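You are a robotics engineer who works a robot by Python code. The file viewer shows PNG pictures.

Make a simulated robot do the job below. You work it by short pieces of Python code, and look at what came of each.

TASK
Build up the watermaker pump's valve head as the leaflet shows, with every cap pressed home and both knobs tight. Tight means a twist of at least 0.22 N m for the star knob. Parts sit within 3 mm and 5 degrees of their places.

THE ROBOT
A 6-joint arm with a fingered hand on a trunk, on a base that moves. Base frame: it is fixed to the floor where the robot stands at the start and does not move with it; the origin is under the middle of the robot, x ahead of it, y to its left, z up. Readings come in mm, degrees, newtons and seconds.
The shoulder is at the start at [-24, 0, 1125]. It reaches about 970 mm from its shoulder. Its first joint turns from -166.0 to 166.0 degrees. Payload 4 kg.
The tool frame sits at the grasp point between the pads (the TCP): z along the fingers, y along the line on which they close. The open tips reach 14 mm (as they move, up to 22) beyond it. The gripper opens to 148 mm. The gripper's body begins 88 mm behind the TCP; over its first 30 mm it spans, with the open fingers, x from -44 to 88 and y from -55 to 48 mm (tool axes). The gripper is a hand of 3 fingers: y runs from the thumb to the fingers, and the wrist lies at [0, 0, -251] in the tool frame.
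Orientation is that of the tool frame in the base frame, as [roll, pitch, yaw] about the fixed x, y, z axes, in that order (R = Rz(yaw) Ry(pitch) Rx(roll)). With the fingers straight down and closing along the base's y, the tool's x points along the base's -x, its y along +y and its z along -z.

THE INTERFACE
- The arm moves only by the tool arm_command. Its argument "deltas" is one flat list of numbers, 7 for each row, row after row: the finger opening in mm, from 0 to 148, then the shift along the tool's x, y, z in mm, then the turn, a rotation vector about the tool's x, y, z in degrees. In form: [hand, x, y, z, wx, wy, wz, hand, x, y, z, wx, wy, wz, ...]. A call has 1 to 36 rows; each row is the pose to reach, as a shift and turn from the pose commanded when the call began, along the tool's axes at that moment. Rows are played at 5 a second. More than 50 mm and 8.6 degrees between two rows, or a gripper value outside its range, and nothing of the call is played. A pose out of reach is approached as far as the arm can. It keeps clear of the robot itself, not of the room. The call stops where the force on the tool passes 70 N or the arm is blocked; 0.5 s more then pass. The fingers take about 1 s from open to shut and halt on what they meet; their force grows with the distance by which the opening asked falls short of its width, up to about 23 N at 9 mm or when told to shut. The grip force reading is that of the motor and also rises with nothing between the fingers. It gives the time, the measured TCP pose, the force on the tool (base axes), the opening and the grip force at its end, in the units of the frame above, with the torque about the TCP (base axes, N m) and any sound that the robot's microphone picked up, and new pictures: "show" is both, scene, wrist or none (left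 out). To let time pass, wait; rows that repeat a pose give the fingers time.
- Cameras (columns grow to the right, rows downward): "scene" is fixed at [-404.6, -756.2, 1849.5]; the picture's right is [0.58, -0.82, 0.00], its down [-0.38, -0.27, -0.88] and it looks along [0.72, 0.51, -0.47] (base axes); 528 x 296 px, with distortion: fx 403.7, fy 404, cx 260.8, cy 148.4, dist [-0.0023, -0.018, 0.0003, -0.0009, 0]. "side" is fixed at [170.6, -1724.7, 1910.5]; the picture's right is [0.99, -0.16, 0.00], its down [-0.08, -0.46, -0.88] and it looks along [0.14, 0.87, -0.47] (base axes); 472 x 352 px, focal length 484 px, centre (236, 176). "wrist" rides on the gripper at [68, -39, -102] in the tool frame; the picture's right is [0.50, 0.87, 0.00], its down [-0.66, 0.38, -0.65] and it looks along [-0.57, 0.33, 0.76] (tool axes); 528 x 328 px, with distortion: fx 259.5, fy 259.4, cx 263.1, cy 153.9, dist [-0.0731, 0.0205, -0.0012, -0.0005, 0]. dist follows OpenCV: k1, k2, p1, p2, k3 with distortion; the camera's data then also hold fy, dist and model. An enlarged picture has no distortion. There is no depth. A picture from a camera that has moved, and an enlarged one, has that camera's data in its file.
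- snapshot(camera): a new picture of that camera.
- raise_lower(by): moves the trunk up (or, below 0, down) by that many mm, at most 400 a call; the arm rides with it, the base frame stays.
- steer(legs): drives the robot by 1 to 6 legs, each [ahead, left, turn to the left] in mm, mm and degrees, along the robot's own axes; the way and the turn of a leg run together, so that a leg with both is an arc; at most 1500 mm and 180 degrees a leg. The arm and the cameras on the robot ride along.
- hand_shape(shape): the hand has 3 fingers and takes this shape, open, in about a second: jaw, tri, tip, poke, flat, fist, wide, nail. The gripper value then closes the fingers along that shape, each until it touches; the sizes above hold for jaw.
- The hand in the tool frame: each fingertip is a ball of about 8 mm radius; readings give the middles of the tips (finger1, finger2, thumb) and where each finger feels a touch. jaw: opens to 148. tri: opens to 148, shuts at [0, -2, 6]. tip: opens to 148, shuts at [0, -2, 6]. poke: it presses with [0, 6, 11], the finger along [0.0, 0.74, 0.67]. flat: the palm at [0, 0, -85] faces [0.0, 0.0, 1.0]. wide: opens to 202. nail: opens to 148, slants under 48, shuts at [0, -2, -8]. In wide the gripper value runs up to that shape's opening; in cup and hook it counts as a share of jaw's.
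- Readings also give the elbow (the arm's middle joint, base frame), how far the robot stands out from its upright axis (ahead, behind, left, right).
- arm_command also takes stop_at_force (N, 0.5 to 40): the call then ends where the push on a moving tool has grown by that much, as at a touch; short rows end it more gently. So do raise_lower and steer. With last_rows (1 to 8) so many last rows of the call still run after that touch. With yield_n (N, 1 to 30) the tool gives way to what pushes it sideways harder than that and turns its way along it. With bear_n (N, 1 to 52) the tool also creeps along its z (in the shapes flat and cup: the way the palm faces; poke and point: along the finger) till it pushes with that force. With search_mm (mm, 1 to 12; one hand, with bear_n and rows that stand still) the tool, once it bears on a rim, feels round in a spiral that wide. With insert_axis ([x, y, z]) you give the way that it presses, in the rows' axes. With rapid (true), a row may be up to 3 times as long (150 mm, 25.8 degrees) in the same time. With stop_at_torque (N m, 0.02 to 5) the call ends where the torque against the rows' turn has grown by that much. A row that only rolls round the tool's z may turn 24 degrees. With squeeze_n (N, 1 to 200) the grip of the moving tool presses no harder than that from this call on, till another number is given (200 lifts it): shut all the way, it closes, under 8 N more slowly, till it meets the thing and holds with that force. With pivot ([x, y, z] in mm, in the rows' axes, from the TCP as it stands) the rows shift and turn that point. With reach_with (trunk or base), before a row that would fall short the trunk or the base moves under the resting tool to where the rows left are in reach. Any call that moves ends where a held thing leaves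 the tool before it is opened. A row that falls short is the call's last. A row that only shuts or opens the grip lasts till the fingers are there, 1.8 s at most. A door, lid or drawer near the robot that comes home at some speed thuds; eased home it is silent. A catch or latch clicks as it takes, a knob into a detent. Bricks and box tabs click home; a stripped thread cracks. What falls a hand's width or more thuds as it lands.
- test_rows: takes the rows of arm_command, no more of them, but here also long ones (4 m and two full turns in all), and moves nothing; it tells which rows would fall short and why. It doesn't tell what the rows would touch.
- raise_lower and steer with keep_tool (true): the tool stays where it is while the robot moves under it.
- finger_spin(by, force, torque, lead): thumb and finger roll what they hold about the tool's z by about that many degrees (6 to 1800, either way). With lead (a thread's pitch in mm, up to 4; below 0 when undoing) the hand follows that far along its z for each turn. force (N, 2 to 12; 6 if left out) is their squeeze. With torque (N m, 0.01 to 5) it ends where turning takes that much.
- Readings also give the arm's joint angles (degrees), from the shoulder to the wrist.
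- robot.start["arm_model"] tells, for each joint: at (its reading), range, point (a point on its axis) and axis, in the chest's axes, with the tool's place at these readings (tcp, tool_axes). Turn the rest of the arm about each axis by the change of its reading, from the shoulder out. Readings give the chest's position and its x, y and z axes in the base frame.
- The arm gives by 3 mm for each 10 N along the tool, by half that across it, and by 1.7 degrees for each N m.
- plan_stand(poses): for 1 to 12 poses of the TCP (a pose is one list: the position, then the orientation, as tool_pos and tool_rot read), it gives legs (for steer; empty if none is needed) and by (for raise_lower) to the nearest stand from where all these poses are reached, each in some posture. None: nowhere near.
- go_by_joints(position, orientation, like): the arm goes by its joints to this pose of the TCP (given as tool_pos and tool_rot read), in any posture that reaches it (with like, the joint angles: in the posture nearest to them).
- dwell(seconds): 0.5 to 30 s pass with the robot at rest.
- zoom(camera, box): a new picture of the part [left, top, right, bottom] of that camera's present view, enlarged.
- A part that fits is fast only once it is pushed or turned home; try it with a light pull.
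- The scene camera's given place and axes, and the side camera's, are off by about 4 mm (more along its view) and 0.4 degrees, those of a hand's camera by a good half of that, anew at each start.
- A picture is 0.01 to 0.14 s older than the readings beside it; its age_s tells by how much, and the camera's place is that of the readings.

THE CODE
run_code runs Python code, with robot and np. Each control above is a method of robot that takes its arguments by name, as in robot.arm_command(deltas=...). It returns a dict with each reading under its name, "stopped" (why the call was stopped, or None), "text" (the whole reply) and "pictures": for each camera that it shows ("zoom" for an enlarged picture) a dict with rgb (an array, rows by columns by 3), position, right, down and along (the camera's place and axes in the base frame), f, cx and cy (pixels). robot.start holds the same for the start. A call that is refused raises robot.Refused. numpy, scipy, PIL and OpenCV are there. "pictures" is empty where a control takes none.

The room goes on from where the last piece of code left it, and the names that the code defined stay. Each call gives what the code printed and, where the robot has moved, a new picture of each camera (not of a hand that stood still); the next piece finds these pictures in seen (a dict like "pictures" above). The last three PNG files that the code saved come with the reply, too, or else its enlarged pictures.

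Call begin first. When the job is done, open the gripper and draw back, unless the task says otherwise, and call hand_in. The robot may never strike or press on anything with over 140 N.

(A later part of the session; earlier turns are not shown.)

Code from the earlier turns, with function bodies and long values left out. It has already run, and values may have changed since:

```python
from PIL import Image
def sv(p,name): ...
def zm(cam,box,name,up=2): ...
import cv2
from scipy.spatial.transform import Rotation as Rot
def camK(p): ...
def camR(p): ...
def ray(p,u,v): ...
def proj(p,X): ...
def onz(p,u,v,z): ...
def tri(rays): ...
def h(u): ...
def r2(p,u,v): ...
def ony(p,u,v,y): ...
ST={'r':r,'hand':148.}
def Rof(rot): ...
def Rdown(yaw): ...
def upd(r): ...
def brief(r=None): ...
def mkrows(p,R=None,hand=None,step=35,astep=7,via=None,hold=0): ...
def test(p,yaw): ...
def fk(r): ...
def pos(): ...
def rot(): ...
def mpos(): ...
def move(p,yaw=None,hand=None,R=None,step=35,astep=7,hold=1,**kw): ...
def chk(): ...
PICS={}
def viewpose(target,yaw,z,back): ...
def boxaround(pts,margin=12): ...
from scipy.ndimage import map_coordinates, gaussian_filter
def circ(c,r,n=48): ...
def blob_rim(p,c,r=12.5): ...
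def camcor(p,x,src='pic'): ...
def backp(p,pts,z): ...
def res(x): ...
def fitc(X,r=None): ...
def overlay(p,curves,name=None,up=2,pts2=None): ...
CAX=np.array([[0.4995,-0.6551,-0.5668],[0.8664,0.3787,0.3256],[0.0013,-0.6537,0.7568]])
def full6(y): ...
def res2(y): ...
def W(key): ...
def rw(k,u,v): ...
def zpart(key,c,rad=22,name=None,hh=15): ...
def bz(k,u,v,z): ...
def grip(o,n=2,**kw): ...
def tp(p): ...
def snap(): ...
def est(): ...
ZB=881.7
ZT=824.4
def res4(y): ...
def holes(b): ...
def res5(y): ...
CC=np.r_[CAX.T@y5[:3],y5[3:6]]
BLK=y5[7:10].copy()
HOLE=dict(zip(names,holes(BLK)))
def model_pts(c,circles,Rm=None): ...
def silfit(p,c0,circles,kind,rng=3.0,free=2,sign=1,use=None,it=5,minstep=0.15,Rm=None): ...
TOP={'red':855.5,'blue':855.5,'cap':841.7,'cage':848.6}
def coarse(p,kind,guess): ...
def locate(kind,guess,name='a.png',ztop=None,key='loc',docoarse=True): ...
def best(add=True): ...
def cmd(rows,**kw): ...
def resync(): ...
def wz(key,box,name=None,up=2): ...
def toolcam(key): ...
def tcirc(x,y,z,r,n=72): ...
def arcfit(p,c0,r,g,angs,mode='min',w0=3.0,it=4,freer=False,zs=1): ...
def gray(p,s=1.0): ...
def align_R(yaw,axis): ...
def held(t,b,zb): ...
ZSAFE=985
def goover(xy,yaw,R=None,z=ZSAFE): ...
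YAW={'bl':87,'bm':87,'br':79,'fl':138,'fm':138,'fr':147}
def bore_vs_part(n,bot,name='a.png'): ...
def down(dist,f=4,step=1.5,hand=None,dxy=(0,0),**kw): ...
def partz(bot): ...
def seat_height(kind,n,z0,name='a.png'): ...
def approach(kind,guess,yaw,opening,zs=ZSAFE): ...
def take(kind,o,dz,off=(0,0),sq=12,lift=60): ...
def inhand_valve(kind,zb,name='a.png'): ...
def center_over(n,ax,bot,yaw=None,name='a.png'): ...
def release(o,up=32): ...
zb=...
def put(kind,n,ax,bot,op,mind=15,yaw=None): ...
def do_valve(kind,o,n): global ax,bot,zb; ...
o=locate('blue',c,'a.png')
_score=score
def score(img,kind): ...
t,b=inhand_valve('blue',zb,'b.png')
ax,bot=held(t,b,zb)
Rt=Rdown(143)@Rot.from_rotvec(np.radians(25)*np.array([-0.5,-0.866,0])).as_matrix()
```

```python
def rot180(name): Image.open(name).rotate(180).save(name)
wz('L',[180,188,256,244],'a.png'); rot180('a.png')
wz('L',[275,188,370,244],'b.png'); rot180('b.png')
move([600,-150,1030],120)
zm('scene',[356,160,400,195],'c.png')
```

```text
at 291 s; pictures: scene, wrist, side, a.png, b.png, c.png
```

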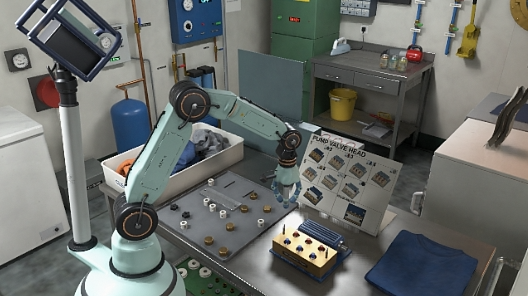

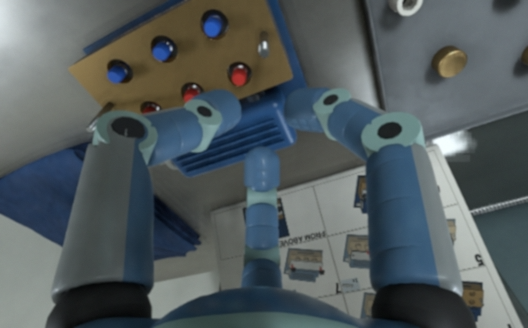

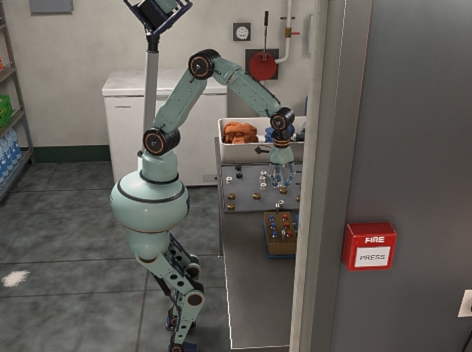

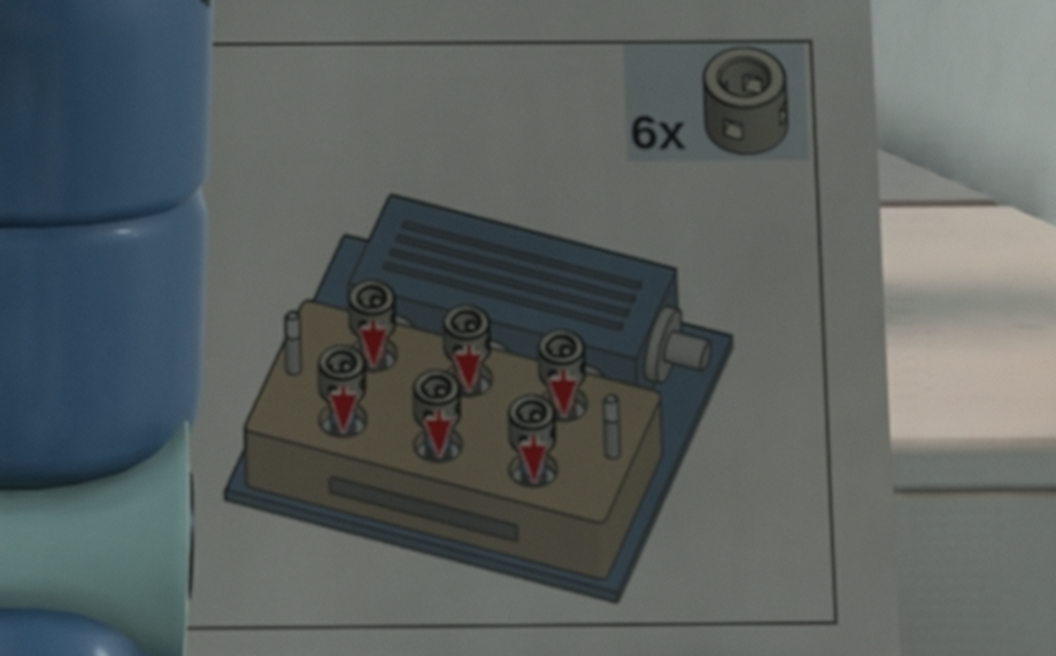

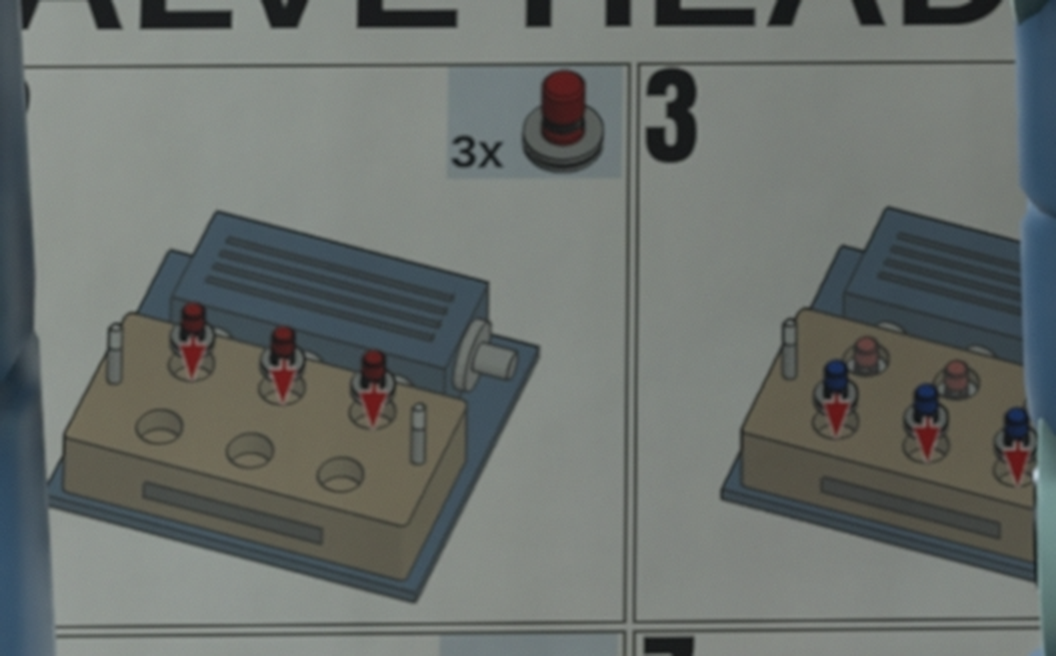

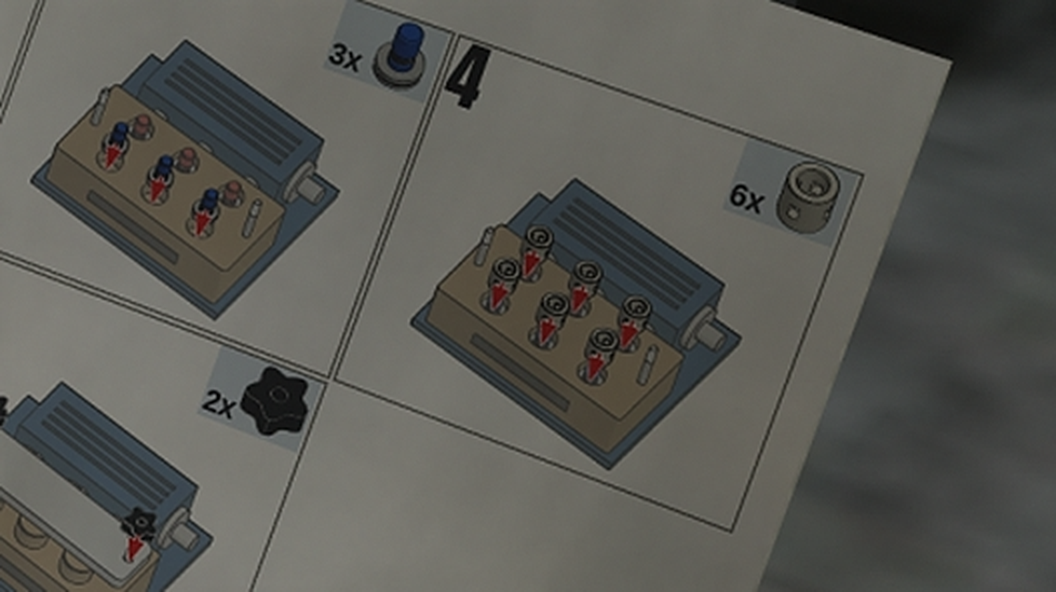

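```python
def camaz(p,c): return np.degrees(np.arctan2(p['position'][1]-c[1],p['position'][0]-c[0]))
def fit_cage_top(p,c0,w0=4):
    g=gaussian_filter(np.asarray(p['rgb']).astype(float).min(2),0.8); az=camaz(p,c0)
    o=arcfit(p,c0,12.6,g,az+180+np.linspace(-100,100,51),'fall',w0,it=5,freer=False)
    o=arcfit(p,o['c'],12.6,g,az+180+np.linspace(-100,100,51),'fall',1.0,it=2,freer=True)
    i=arcfit(p,o['c'],7.5,g,az+np.linspace(-180,180,60,endpoint=False),'rise',1.2,it=3,freer=True)
    return o,i
def unwrap(p,c,r,z0,z1,span=80,Rm=None):
    az=camaz(p,c); A=np.arange(-span,span+.01,0.25)+az; Z=np.arange(z1,z0,-0.1)
    aa,zz=np.meshgrid(np.radians(A),Z); X=np.c_[c[0]+r*np.cos(aa).ravel(),c[1]+r*np.sin(aa).ravel(),zz.ravel()]
    uv=proj(p,X).astype(np.float32).reshape(*aa.shape,2)
    return cv2.remap(np.asarray(p['rgb']).astype(np.uint8),uv[...,0],uv[...,1],cv2.INTER_LINEAR),A,Z
def locate_cage(guess,name='a.png',docoarse=True,wname=None):
    c=np.array([guess[0],guess[1],TOP['cage']],float)
    if docoarse:
        p=camcor(snap(),CC); g=gaussian_filter(np.asarray(p['rgb']).astype(float).min(2),0.5); bs=None
        ring=circ([0,0,0],10,16); inn=circ([0,0,0],3.5,8); out=circ([0,0,0],16,16)
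        for dx in np.arange(-10,10.1,1):
            for dy in np.arange(-10,10.1,1):
                f=lambda X:map_coordinates(g,proj(p,X+c+[dx,dy,0])[:,::-1].T,order=1,mode='nearest')
                a=f(ring); s=a.mean()-a.std()-0.5*f(inn).mean()-0.5*np.median(f(out))
                if bs is None or s>bs[0]: bs=(s,dx,dy)
        if bs[0]<25: print('NOT FOUND',bs); return None
        c+=[bs[1],bs[2],0]
    zpart('loc',c-[0,0,12],rad=19,hh=14); p=W('loc')
    o,i=fit_cage_top(p,c,2.5); c=(o['c']+i['c'])/2; T,Rt=tp(PICS['loc'])
    if name: overlay(p,[circ(o['c'],o['r'],72),circ(i['c'],i['r'],72),circ([c[0],c[1],ZT],12.6,72)],name,up=1,pts2=proj(p,np.vstack([o['X'],i['X']])))
    print('cage at',c,'rel',c-T,'r %.2f %.2f'%(o['r'],i['r']),'diff',o['c']-i['c'],'res %.2f %.2f'%(o['res'],i['res']))
    if wname:
        im,A,Z=unwrap(p,c,12.6,ZT,TOP['cage']); im=im.copy()
        for k,a in enumerate(A):
            if np.floor(a/10)!=np.floor((a-.25)/10): cv2.line(im,(k,0),(k,14),(255,0,0),1); cv2.putText(im,'%d'%round(a),(k-12,28),0,0.35,(255,0,0))
        Image.fromarray(im).save(wname)
    return c,c-T
grip(40,n=1); goover([648,-6],120); resync(); move([648,-6,TOP['cage']+55],120,hold=2)
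o=locate_cage([648,-6],'a.png',wname='b.png')
```

```text
cage at [649.67  -7.27 848.6 ] rel [  1.73  -1.6  -54.57] r 12.69 7.44 diff [ 0.06 -0.05  0.  ] res 0.03 0.00
at 295 s; pictures: scene, wrist, side, a.png, b.png
```

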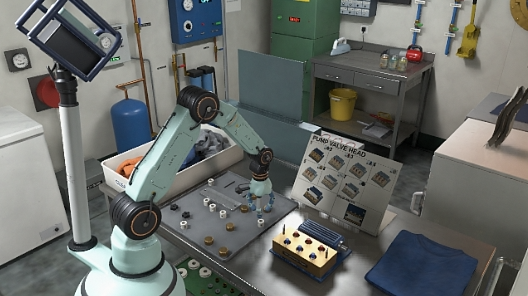

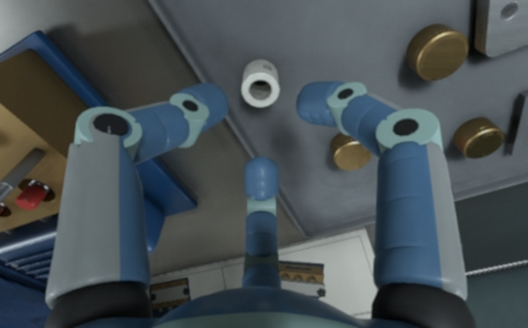

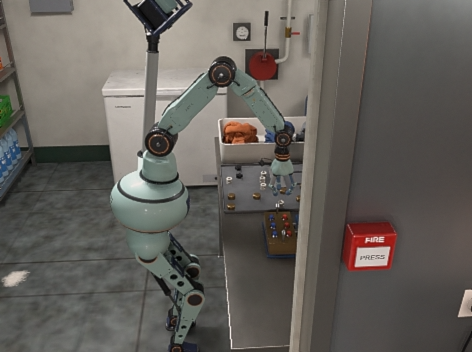

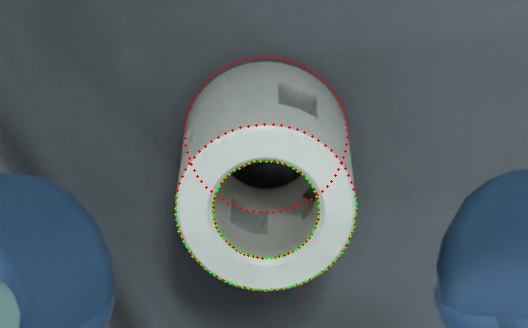

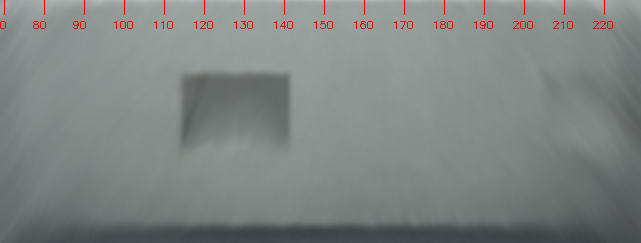

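```python
def grasp_yaw(win,place,near):
    g=place-(BLK[2]-win); return g+90*round((near-g)/90)
def inhand_cage(zb,name='b.png'):
    wz('g2',[215,72,313,175]); p=toolcam('g2')
    g=gaussian_filter(np.asarray(p['rgb']).astype(float).min(2),0.8); zt=zb-24.2
    o=arcfit(p,[-0.5,1.2,zt],12.68,g,150+np.linspace(-100,100,51),'fall',3.0,it=5)
    i=arcfit(p,o['c'],7.45,g,np.linspace(-180,180,60,endpoint=False),'rise',1.0,it=3)
    t=(o['c']+i['c'])/2
    b=arcfit(p,[t[0],t[1],zb-CBZ],12.68,g,-30+np.linspace(-40,40,41),'fall',2.0)
    if name: overlay(p,[tcirc(*o['c'],12.68),tcirc(*i['c'],7.45),tcirc(*b['c'],12.68)],name,up=1,pts2=proj(p,np.vstack([o['X'],i['X'],b['X']])))
    print('top',t,o['c']-i['c'],round(o['res'],2),'bottom',b['c'],b['n'],round(b['res'],2))
    return t,b['c']
p=W('loc'); c=o[0]; g=gaussian_filter(np.asarray(p['rgb']).astype(float).min(2),0.8)
for zz in (1,1.5,2): print(zz,arcfit(p,[c[0],c[1],ZT+zz],12.68,g,camaz(p,c)+np.linspace(-40,40,41),'fall',2.0)['c']-c)
CBZ=1.5
yw=grasp_yaw(128,87,120); print(yw)
move(pos()+o[1]+[0,0,28],yw,hold=2); o=locate_cage(o[0],'a.png',docoarse=False)
zb=take('cage',o,2.0,(-0.4,1.2))
if zb: t,b=inhand_cage(zb); ax,bot=held(t,b,zb); print(ax,bot)
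```

```text
1 [  0.31  -0.17 -23.2 ]
1.5 [  0.15  -0.07 -22.7 ]
2 [ -0.01   0.01 -22.2 ]
132.1616367914854
cage at [649.86  -6.94 848.6 ] rel [ -0.3   -0.74 -27.01] r 12.64 7.42 diff [ 0.11 -0.01  0.  ] res 0.03 0.03
t 299.1 pos [648.1, -8.4, 851.8] rot [179.7, -0.2, 131.8] F [-0.2, 0.3, 0.5] M [0.01, -0.02, 0.0] open 22.2 grip 11.9 stopped None {'mean force': [-0.38, -0.06, 0.0], 'touch': [[10.2, 7.0, 5.7], [-13.2, 7.5, 4.3], [-0.3, -10.9, 5.2]], "joints allow a turn about the tool's z of": [230.0, -110.0]}
zg 851.2944818995605
top [-0.44  2.08  2.69] [-0.21  0.04  0.  ] 0.04 bottom [-0.48  2.01 25.39] 41 0.03
[-0. -0.  1.] [-0.48  2.   26.89]
at 301 s; pictures: scene, wrist, side, a.png, b.png
```

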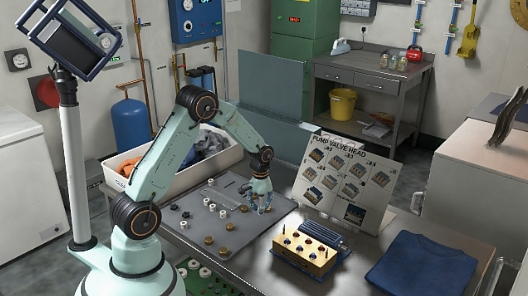

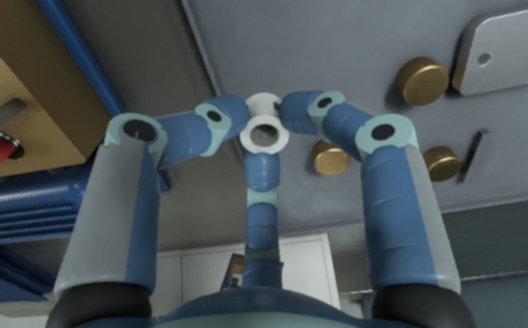

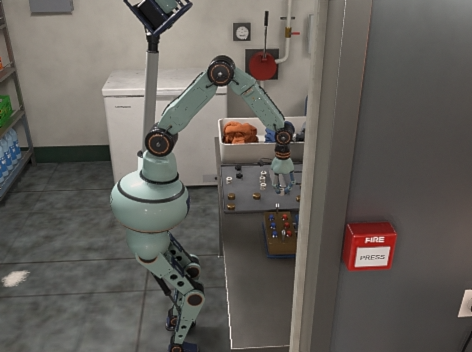

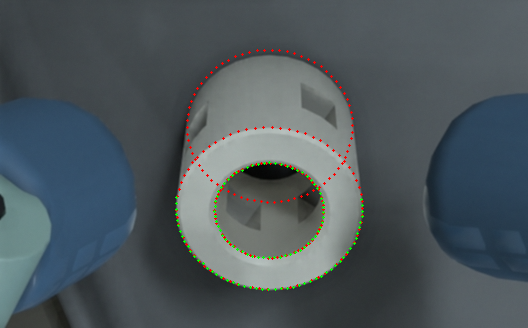

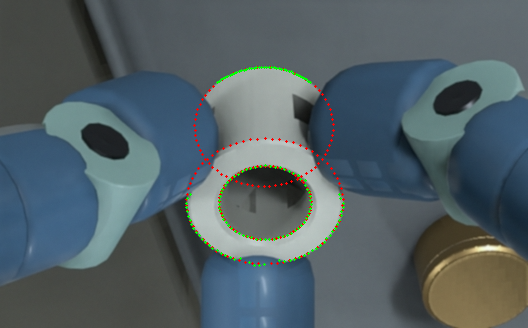

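```python
CBZ=1.8
def center_over(n,ax,bot,yaw=None,name='a.png',h0=0):
    R=align_R(YAW[n] if yaw is None else yaw,ax)
    goover(HOLE[n]-(R@bot)[:2],None,R); resync()
    move(np.r_[HOLE[n],ZB+12+h0]-R@bot,R=R,hold=2)
    dv,dk=bore_vs_part(n,bot,None)
    for hh in (8,5,3.5,2.5):
        if np.linalg.norm(dv[:2])>6: print('too far'); return None
        move(pos()+[0.8*dv[0],0.8*dv[1],dv[2]+hh+h0],hold=3); dv,dk=bore_vs_part(n,bot,name)
        if hh<=5 and np.linalg.norm(dv[:2])<0.4: break
    return dv
n='bl'; dv=center_over(n,ax,bot,h0=12.5)
if dv is not None and np.linalg.norm(dv[:2])<0.8:
    r=down(-dv[2]+13,4); brief(); print('depth',ZB-partz(bot)[2],partz(bot)[:2]-HOLE[n])
wz('g',[200,60,330,170],'b.png')
```

```text
bore seen-known [-0.76 -0.21] 45 0.04 part bottom [ 620.03 -189.11  905.1 ] need [ -0.75   1.28 -23.4 ]
bore seen-known [-0.    0.28] 45 0.04 part bottom [ 620.23 -186.9   902.07] need [ -0.2   -0.44 -20.37]
bore seen-known [ 0.07 -0.12] 45 0.04 part bottom [ 620.26 -187.17  900.29] need [ -0.15  -0.57 -18.59]
bore seen-known [-0.77  0.24] 45 0.04 part bottom [ 619.54 -187.04  897.69] need [ -0.27  -0.33 -15.99]
bore seen-known [-0.4   0.01] 45 0.04 part bottom [ 619.11 -187.86  896.64] need [  0.53   0.26 -14.94]
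t 313.8 pos [616.2, -188.0, 898.2] rot [179.7, -0.1, 87.1] F [-0.9, -0.1, 1.3] M [0.02, 0.0, 0.0] open 21.7 grip 11.6 stopped stopped in row 19: the force on the tool changed by as much as was asked; the commanded pose now lies on the row's line, as far along as the tool got {'touch': [[10.6, 7.5, 5.3], [-11.7, 7.6, 4.4], [1.4, -10.1, 4.7]], "joints allow a turn about the tool's z of": [200.0, -130.0], 'stopped in row 19': "the force on the tool changed by as much as was asked; the commanded pose now lies on the row's line, as far along as the tool got"}
depth 10.149765318952063 [-1.04 -0.36]
at 314 s; pictures: scene, wrist, side, a.png, b.png
```

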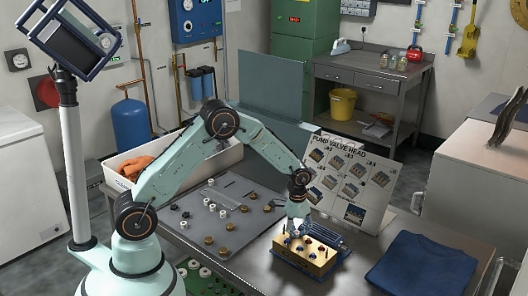

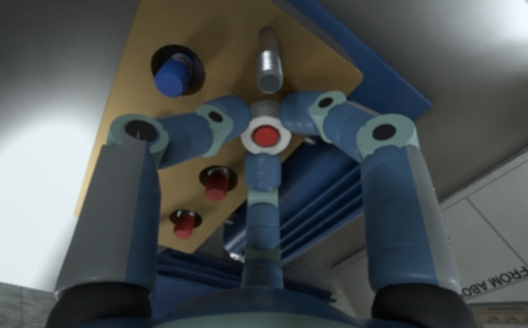

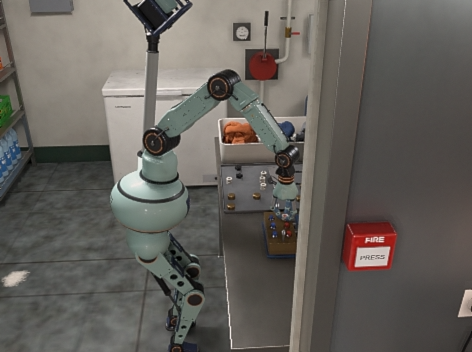

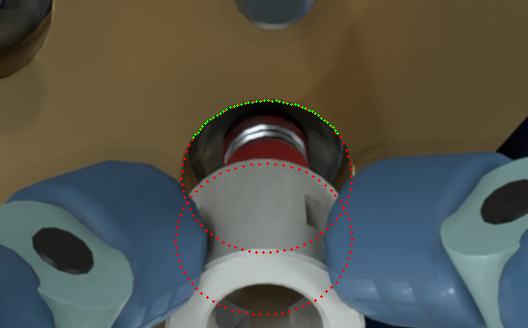

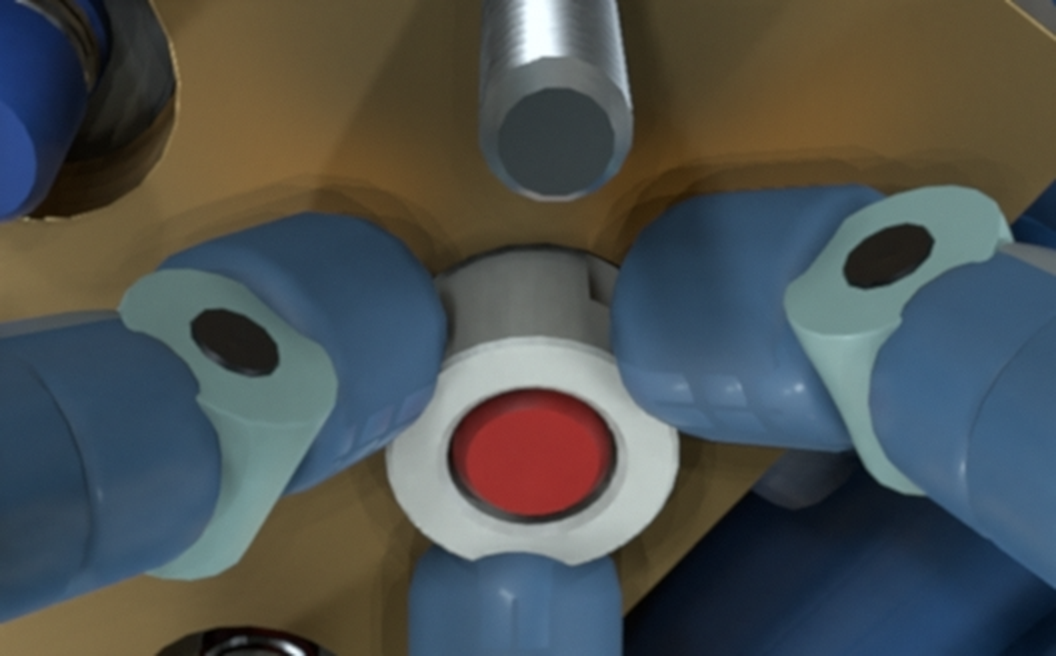

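```python
def cage_height(n,name='c.png'):
    c=np.r_[HOLE[n],ZB+13]; zpart('s',c-[0,0,6],rad=20,hh=12); p=W('s')
    g=gaussian_filter(np.asarray(p['rgb']).astype(float).min(2),0.8); az=camaz(p,c)
    o=arcfit(p,c,12.68,g,az+180+np.linspace(-100,100,51),'fall',3,it=5)
    op=p['position']; d=o['c']-op; k=((HOLE[n]-op[:2])@d[:2])/(d[:2]@d[:2]); X=op+k*d
    overlay(p,[circ(o['c'],12.68,72)],name,up=1,pts2=proj(p,o['X']))
    print(n,'cage top over block %.1f'%(X[2]-ZB),'side off',X[:2]-HOLE[n],'res %.2f'%o['res'])
release(34); cage_height('bl')
def hover_cage(guess,yaw,op=40):
    move([*pos()[:2],ZSAFE],hold=0); grip(op,n=1); goover(guess,yaw); resync(); move([*guess,TOP['cage']+55],yaw,hold=2)
    return locate_cage(guess,'a.png',wname='b.png')
o=hover_cage([606,156],120)
```

```text
bl cage top over block 15.8 side off [-1.02 -0.55] res 0.07
cage at [608.17 156.43 848.6 ] rel [  2.42   0.21 -56.56] r 12.68 7.44 diff [ 0.04 -0.05  0.  ] res 0.03 0.03
at 323 s; pictures: scene, wrist, side, c.png, a.png, b.png
```

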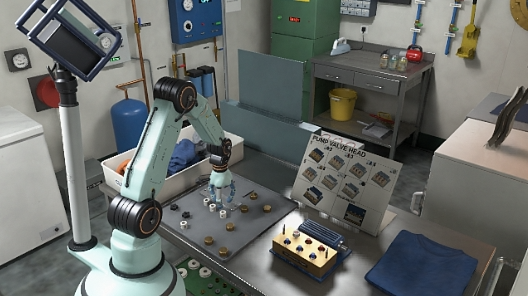

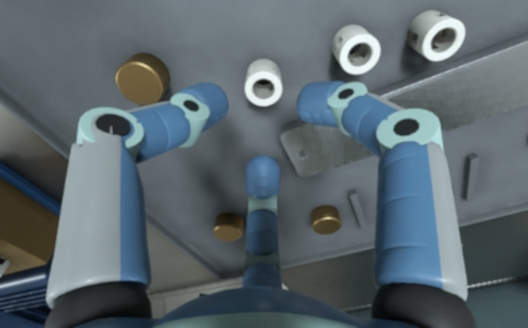

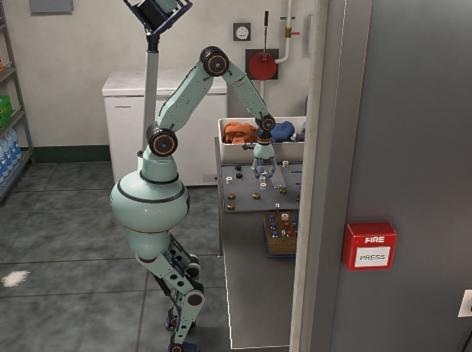

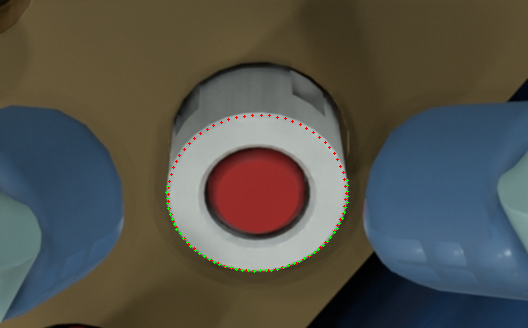

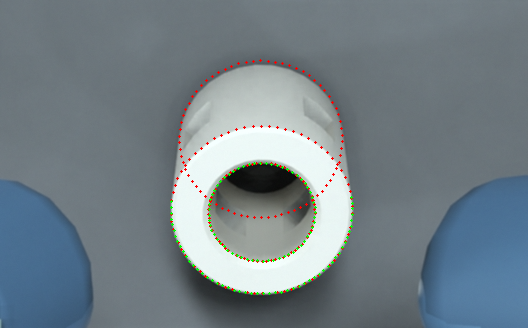

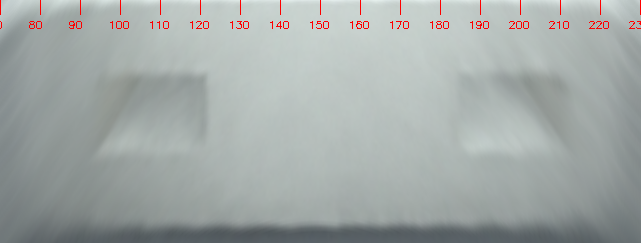

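```python
def do_cage(o,win,n,near=120,yaw=None):
    global zb,ax,bot
    yaw=YAW[n] if yaw is None else yaw
    yw=grasp_yaw(win,yaw,near); print('grasp yaw',yw)
    move(pos()+o[1]+[0,0,28],yw,hold=2); o=locate_cage(o[0],None,docoarse=False)
    zb=take('cage',o,1.8,(-0.4,1.2))
    if not zb: return False
    return put_cage(n,yaw)
def put_cage(n,yaw):
    global zb,ax,bot
    t,b=inhand_cage(zb,None); ax,bot=held(t,b,zb); print(ax,bot)
    if ax[2]<np.cos(np.radians(5)) or np.linalg.norm(bot[:2])>5: print('odd hold'); return False
    dv=center_over(n,ax,bot,yaw,name=None,h0=12.5)
    if dv is None or np.linalg.norm(dv[:2])>0.9: print('not centred'); return False
    r=down(-dv[2]+13,4); dep=ZB-partz(bot)[2]; print('depth %.1f'%dep,partz(bot)[:2]-HOLE[n],r['ft_force'],bool(r['stopped']))
    if dep<8.5: return False
    release(34); cage_height(n); return True
if do_cage(o,108.3,'bm'): o=hover_cage([619,220],120)
```

```text
grasp yaw 112.46163679148538
cage at [608.39 156.77 848.6 ] rel [ -0.49   0.28 -27.94] r 12.65 7.43 diff [ 0.06 -0.08  0.  ] res 0.03 0.03
t 327.2 pos [606.8, 155.8, 851.3] rot [-179.7, -0.5, 112.5] F [-0.4, 0.3, -0.1] M [0.0, 0.02, -0.03] open 19.6 grip 11.8 stopped None {'mean force': [-0.18, 0.01, 0.2], 'touch': [[12.0, 7.7, 4.9], [-10.8, 6.7, 5.7], [0.9, -10.5, 6.1]], "joints allow a turn about the tool's z of": [180.0, -150.0]}
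zg 850.3025388729078
top [1.68 2.06 1.7 ] [-0.38  0.24  0.  ] 0.04 bottom [ 1.85  1.98 24.1 ] 41 0.0
[ 0.01 -0.    1.  ] [ 1.86  1.97 25.9 ]
bore seen-known [-0.21 -0.34] 45 0.04 part bottom [ 613.73 -243.95  906.7 ] need [ -0.89   0.43 -25.  ]
bore seen-known [ 0.18 -0.71] 45 0.04 part bottom [ 613.2  -243.06  902.79] need [  0.03  -0.83 -21.09]
bore seen-known [-0.82  0.19] 45 0.07 part bottom [ 612.41 -243.53  897.43] need [ -0.17   0.54 -15.73]
bore seen-known [ 0.36 -0.45] 45 0.07 part bottom [ 612.84 -242.96  898.23] need [  0.58  -0.67 -16.53]
bore seen-known [-0.43 -0.32] 45 0.04 part bottom [ 612.76 -243.99  896.15] need [ -0.13   0.49 -14.45]
depth 10.7 [-0.57 -0.9 ] [0.9, 0.1, 0.6] True
bm cage top over block 15.4 side off [-0.17 -0.09] res 0.07
cage at [618.3  221.32 848.6 ] rel [ -0.93   0.58 -52.34] r 12.73 7.46 diff [ 0.02 -0.03  0.  ] res 0.02 0.01
at 353 s; pictures: scene, wrist, side, c.png, a.png, b.png
```

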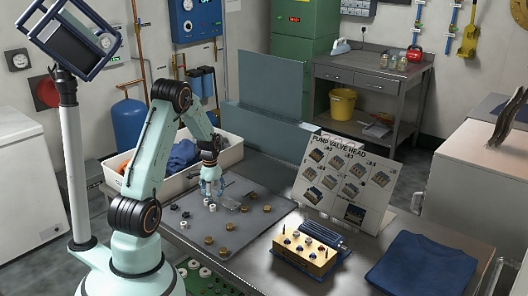

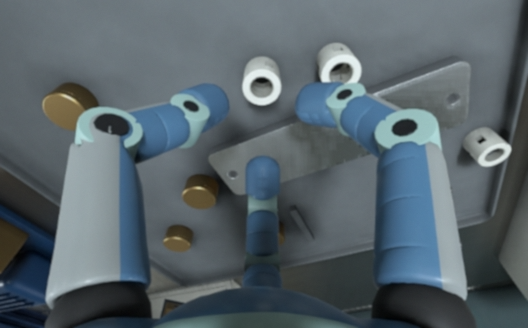

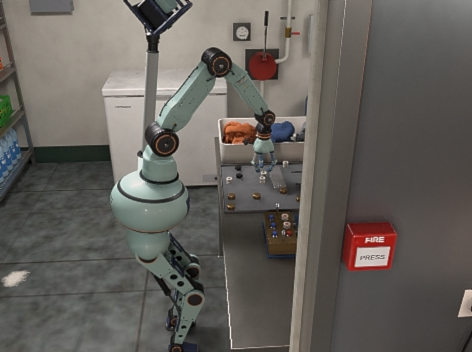

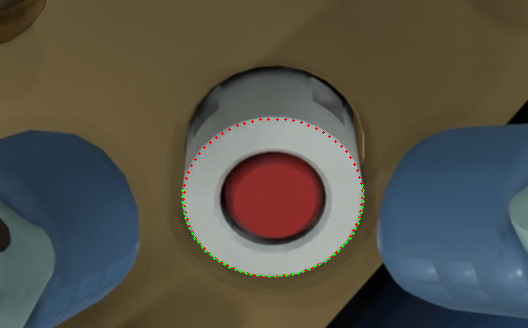

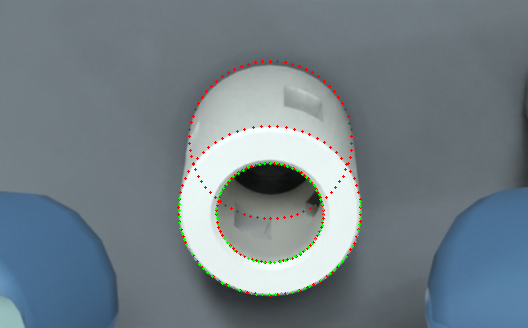

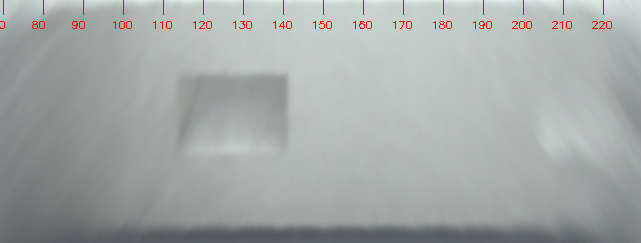

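```python
if do_cage(o,127.5,'br'): o=hover_cage([636,269],120)
```

```text
grasp yaw 123.66163679148539
cage at [617.79 221.17 848.6 ] rel [ -1.07   0.79 -29.17] r 12.68 7.44 diff [ 0.07 -0.04  0.  ] res 0.01 0.03
t 356.7 pos [616.3, 222.2, 850.6] rot [-179.7, -0.2, 123.4] F [-0.6, 0.7, 0.0] M [0.0, 0.0, -0.02] open 22.1 grip 12.0 stopped None {'mean force': [-0.09, -0.03, -0.03], 'touch': [[9.9, 6.6, 4.4], [-11.0, 7.2, 5.2], [-0.1, -10.8, 5.1]], "joints allow a turn about the tool's z of": [190.0, -150.0]}
zg 851.0730781830875
top [-0.22  1.3   2.47] [-0.26  0.13  0.  ] 0.04 bottom [-0.21  1.19 24.87] 41 0.03
[ 0. -0.  1.] [-0.21  1.18 26.67]
bore seen-known [ 0.09 -0.15] 45 0.04 part bottom [ 606.61 -296.73  906.53] need [ -0.44  -2.16 -24.83]
bore seen-known [ 0.6  -0.34] 45 0.04 part bottom [ 607.45 -299.07  902.73] need [ -0.78  -0.01 -21.03]
bore seen-known [-0.16 -0.57] 45 0.04 part bottom [ 605.44 -299.47  899.14] need [  0.47   0.15 -17.44]
bore seen-known [-0.27 -0.34] 45 0.04 part bottom [ 605.34 -299.24  898.06] need [  0.47   0.16 -16.36]
bore seen-known [ 0.27 -0.94] 45 0.07 part bottom [ 606.6  -299.04  896.56] need [ -0.26  -0.63 -14.86]
depth 1.8 [0.54 0.06] [-1.4, 0.4, 1.3] True
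at 372 s; pictures: scene, wrist, side, 628_zoom.png, 631_zoom.png, 634_zoom.png
```

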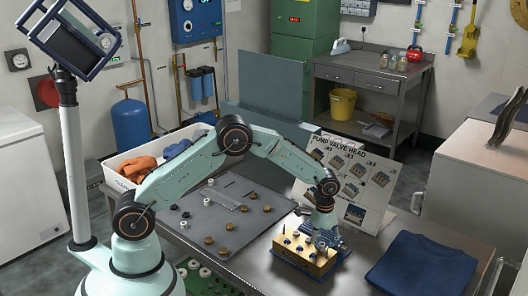

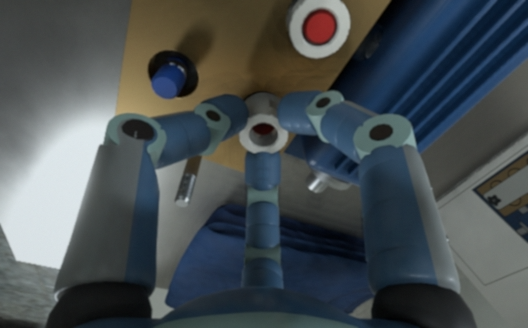

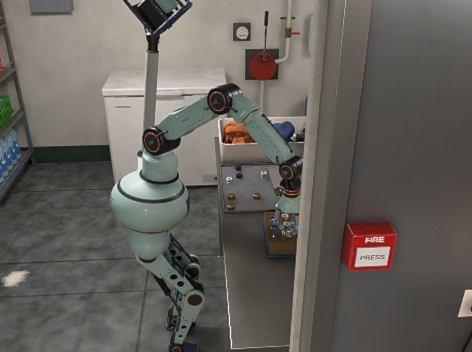

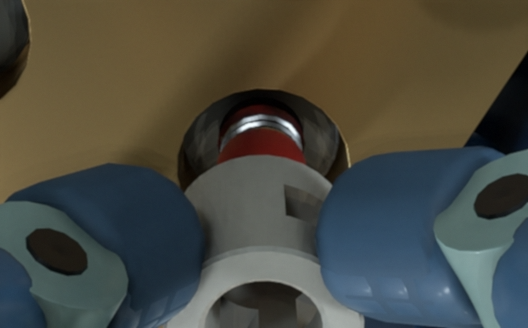

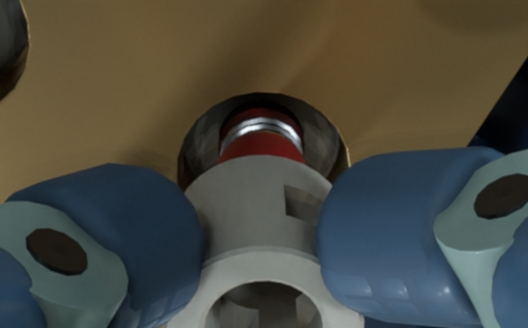

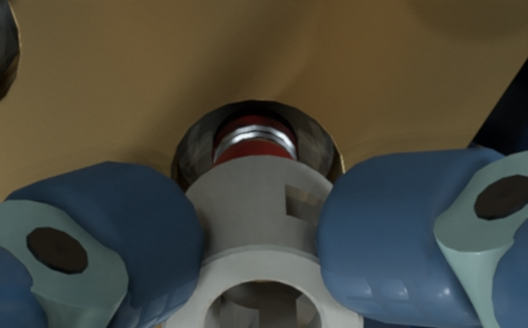

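```python
r=grip(0,n=5); print(r['mean force'])
move(pos()+[-0.8,0,0.3],hold=4); print(ST['r'].get('mean force'))
r=down(10.5,5,step=1.2); dep=ZB-partz(bot)[2]; print('depth %.1f'%dep,partz(bot)[:2]-HOLE['br'],r['ft_force'],bool(r['stopped']))
wz('g',[200,60,330,170],'b.png')
```

```text
[-0.32, 0.34, 0.79]
[-0.27, -0.03, -0.15]
depth 10.6 [ 0.18 -0.14] [-0.6, 0.4, 3.8] False
at 377 s; pictures: scene, wrist, side, b.png
```

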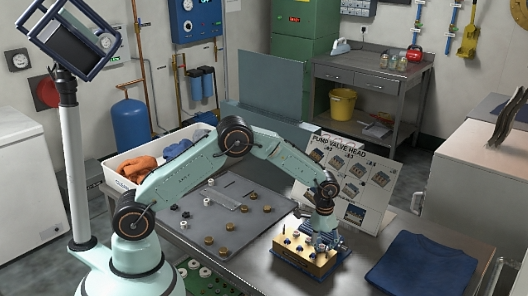

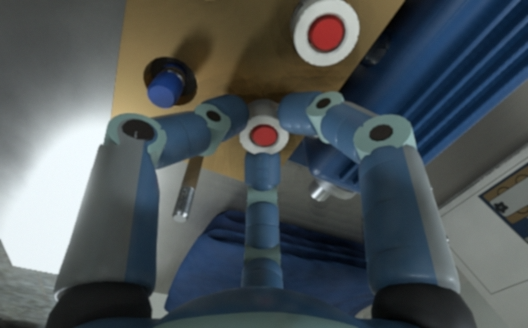

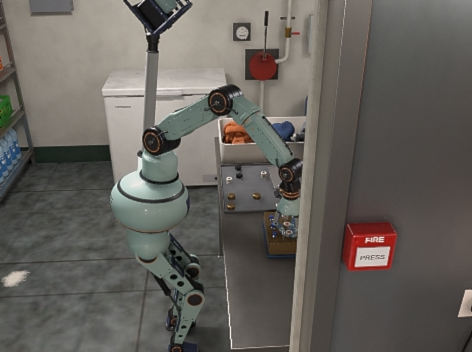

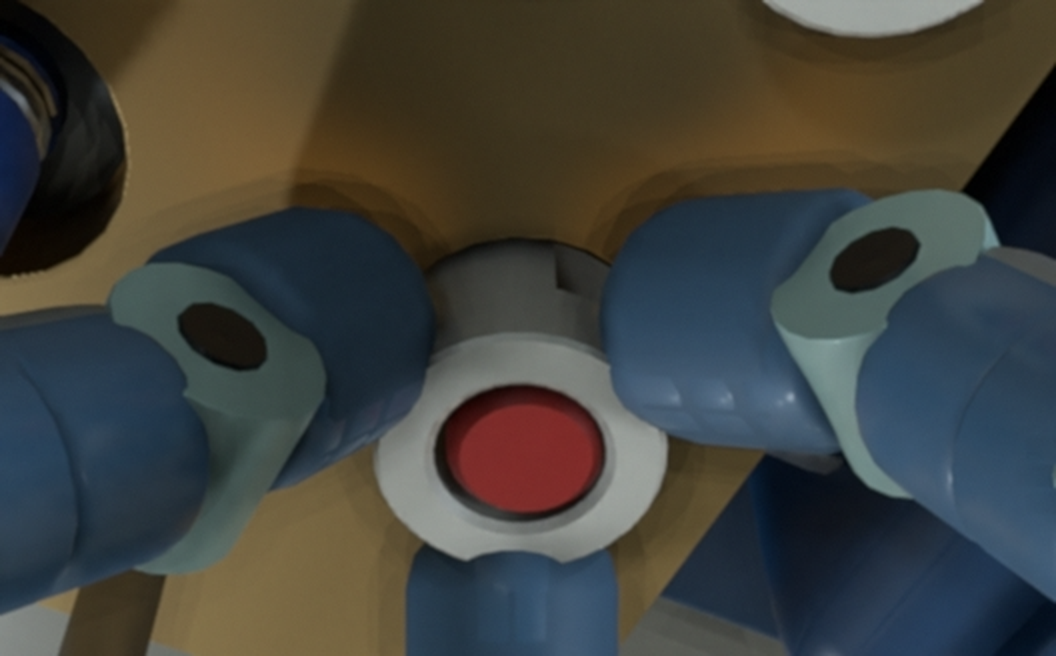

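```python
release(34); cage_height('br')
def put_cage(n,yaw):
    global zb,ax,bot
    t,b=inhand_cage(zb,None); ax,bot=held(t,b,zb); print(ax,bot)
    if ax[2]<np.cos(np.radians(5)) or np.linalg.norm(bot[:2])>5: print('odd hold'); return False
    dv=center_over(n,ax,bot,yaw,name=None,h0=12.5)
    if dv is None or np.linalg.norm(dv[:2])>0.9: print('not centred'); return False
    r=down(-dv[2]+12.5,4)
    for i in range(3):
        dep=ZB-partz(bot)[2]; print('depth %.1f'%dep,partz(bot)[:2]-HOLE[n],r['ft_force'],bool(r['stopped']))
        if dep>=9: break
        r=cmd([[0,0,0,0.8,0,0,0]]*6); F=np.array(r['mean force']); print(' F',F)
        s=F[:2]/max(np.linalg.norm(F[:2]),0.5)*0.7
        move(pos()+[s[0],s[1],1.2],hold=3); r=down(12.5-dep,5,step=1.2)
    if dep<9: return False
    release(34); cage_height(n); return True
o=hover_cage([636,269],120)
```

```text
br cage top over block 14.5 side off [-0.27 -0.09] res 0.07
cage at [635.08 270.4  848.6 ] rel [ -2.52   0.45 -55.98] r 12.70 7.45 diff [ 0.03 -0.04  0.  ] res 0.03 0.03
at 387 s; pictures: scene, wrist, side, c.png, a.png, b.png
```

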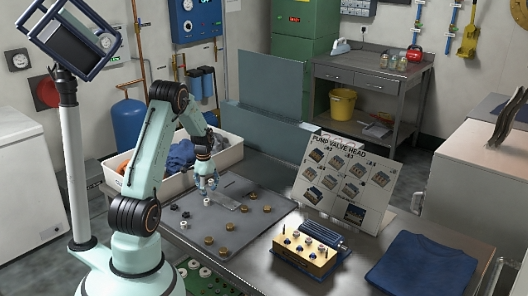

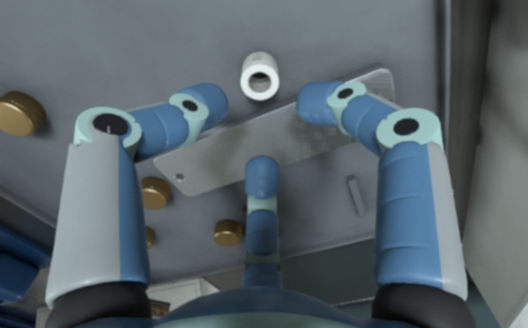

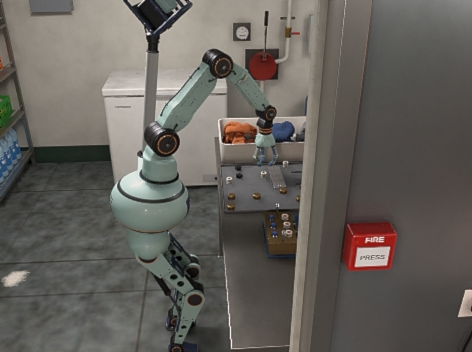

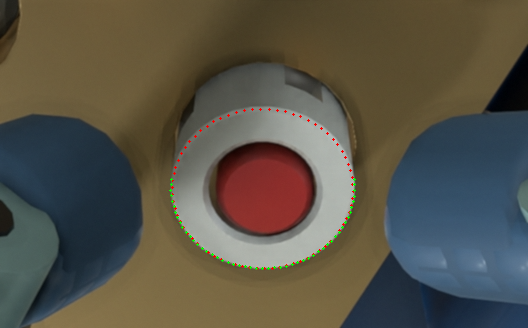

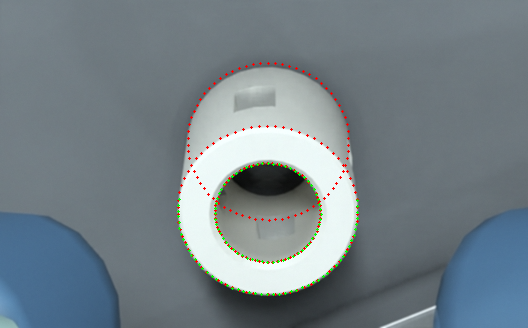

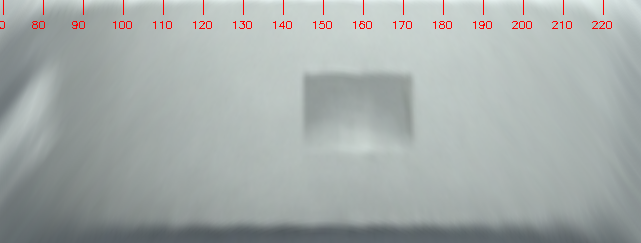

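```python
YAW.update(fl=118,fm=83,fr=168)
if do_cage(o,158.7,'fl'): o=hover_cage([464,236],120)
```

```text
grasp yaw 103.86163679148535
cage at [634.91 270.13 848.6 ] rel [ -0.05  -0.57 -27.58] r 12.70 7.44 diff [ 0.03 -0.07  0.  ] res 0.03 0.03
t 392.4 pos [633.8, 271.4, 849.8] rot [179.9, -0.4, 104.1] F [-0.2, 0.1, 0.2] M [-0.01, 0.0, -0.01] open 22.3 grip 12.2 stopped None {'mean force': [-0.14, 0.02, -0.02], 'touch': [[11.4, 8.2, 4.8], [-9.9, 5.7, 4.3], [0.3, -12.8, 5.3]], "joints allow a turn about the tool's z of": [160.0, -180.0]}
zg 850.5809005481535
top [1.63 0.74 1.98] [-0.27  0.04  0.  ] 0.04 bottom [ 1.57  0.5  24.38] 41 0.02
[-0.   -0.01  1.  ] [ 1.57  0.49 26.18]
bore seen-known [-0.28  0.02] 45 0.03 part bottom [ 567.15 -181.96  904.37] need [  1.01   0.85 -22.67]
bore seen-known [-0.08  0.3 ] 45 0.03 part bottom [ 568.8  -180.51  902.75] need [ -0.44  -0.32 -21.05]
bore seen-known [-0.68  0.43] 45 0.03 part bottom [ 567.62 -179.52  899.66] need [  0.15  -1.19 -17.96]
bore seen-known [-0.58  0.41] 45 0.03 part bottom [ 567.46 -180.95  897.54] need [  0.39   0.23 -15.84]
bore seen-known [0.05 0.11] 45 0.03 part bottom [ 568.03 -181.17  896.68] need [  0.47   0.15 -14.98]
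depth 10.6 [-0.99  0.75] [-0.7, -0.8, 1.2] True
fl cage top over block 13.4 side off [0.41 0.7 ] res 0.07
cage at [464.26 238.63 848.6 ] rel [ -0.8    2.57 -56.9 ] r 12.71 7.45 diff [ 0.01 -0.01  0.  ] res 0.03 0.00
at 418 s; pictures: scene, wrist, side, c.png, a.png, b.png
```

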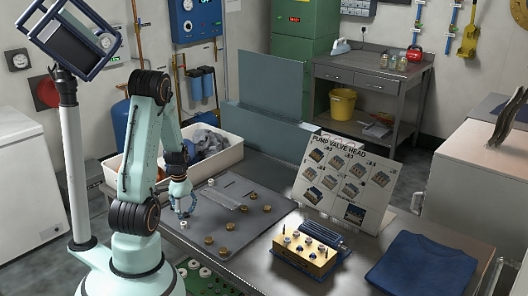

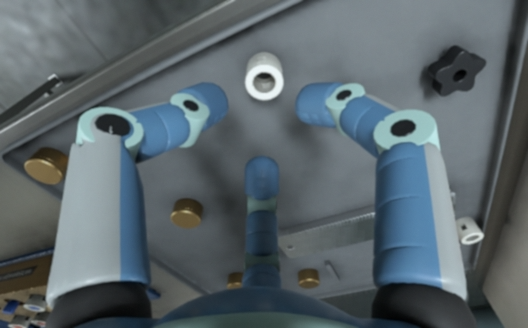

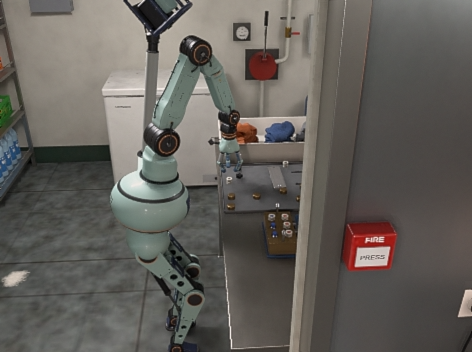

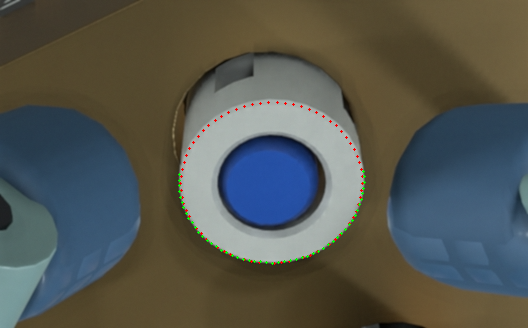

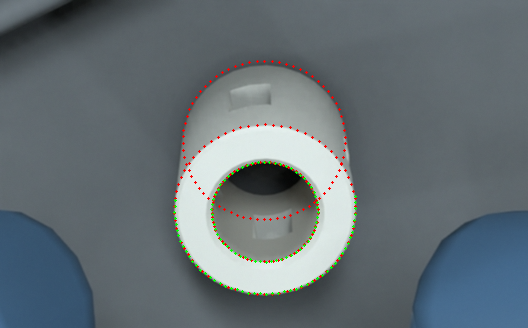

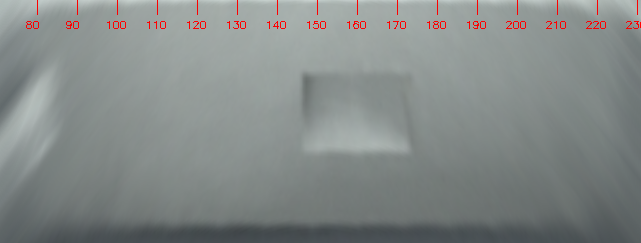

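```python
print(do_cage(o,160,'fm',near=80))
```

```text
grasp yaw 70.16163679148539
cage at [464.84 238.66 848.6 ] rel [  0.7   -0.72 -28.31] r 12.58 7.44 diff [ 0.07 -0.25  0.  ] res 0.06 0.01
t 423.8 pos [464.0, 238.2, 849.3] rot [-180.0, -0.1, 70.5] F [-0.4, 0.1, -0.3] M [0.06, 0.02, 0.01] open 20.3 grip 12.1 stopped None {'mean force': [-0.02, 0.14, 0.27], 'touch': [[10.2, 7.2, 5.7], [-11.6, 8.4, 4.0], [-0.1, -11.3, 5.4]], "joints allow a turn about the tool's z of": [110.0, -230.0]}
zg 849.5000812211069
top [-0.69  2.06  0.9 ] [-0.34  0.11  0.  ] 0.07 bottom [-0.7  1.8 23.3] 39 0.04
[-0.   -0.01  1.  ] [-0.7   1.78 25.1 ]
bore seen-known [ 0.06 -0.43] 45 0.04 part bottom [ 562.04 -237.87  903.89] need [ -0.52   0.75 -22.19]
bore seen-known [-0.09 -0.26] 45 0.04 part bottom [ 561.33 -236.77  902.36] need [  0.03  -0.18 -20.66]
bore seen-known [-0.34 -0.01] 45 0.04 part bottom [ 561.14 -236.71  899.47] need [ -0.02   0.01 -17.77]
depth 9.9 [-0.3   0.46] [0.2, -0.1, -0.5] True
fm cage top over block 13.6 side off [-0.03 -0.01] res 0.07
True
at 441 s; pictures: scene, wrist, side, c.png
```

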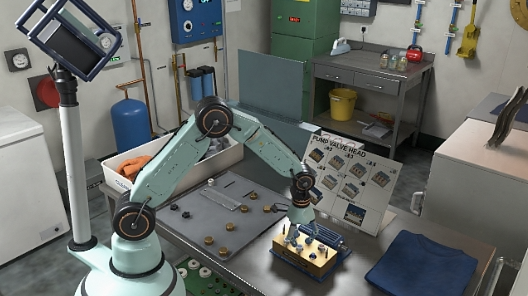

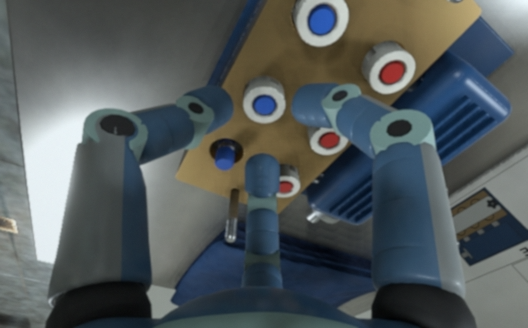

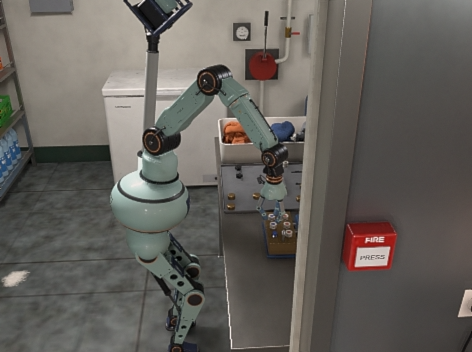

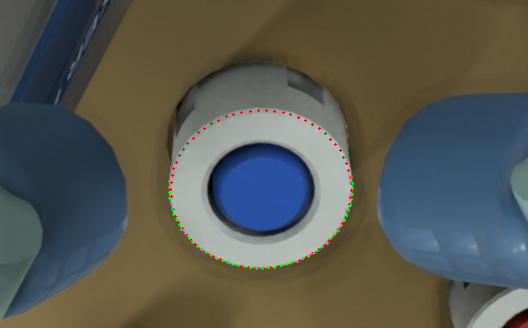

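```python
move([*pos()[:2],1020],hold=0); grip(36,n=1); goover([740,320],120,z=1020); move([740,320,1020],hold=2)
wz('k4',None,'a.png')
```

```text
at 448 s; pictures: scene, wrist, side, a.png
```

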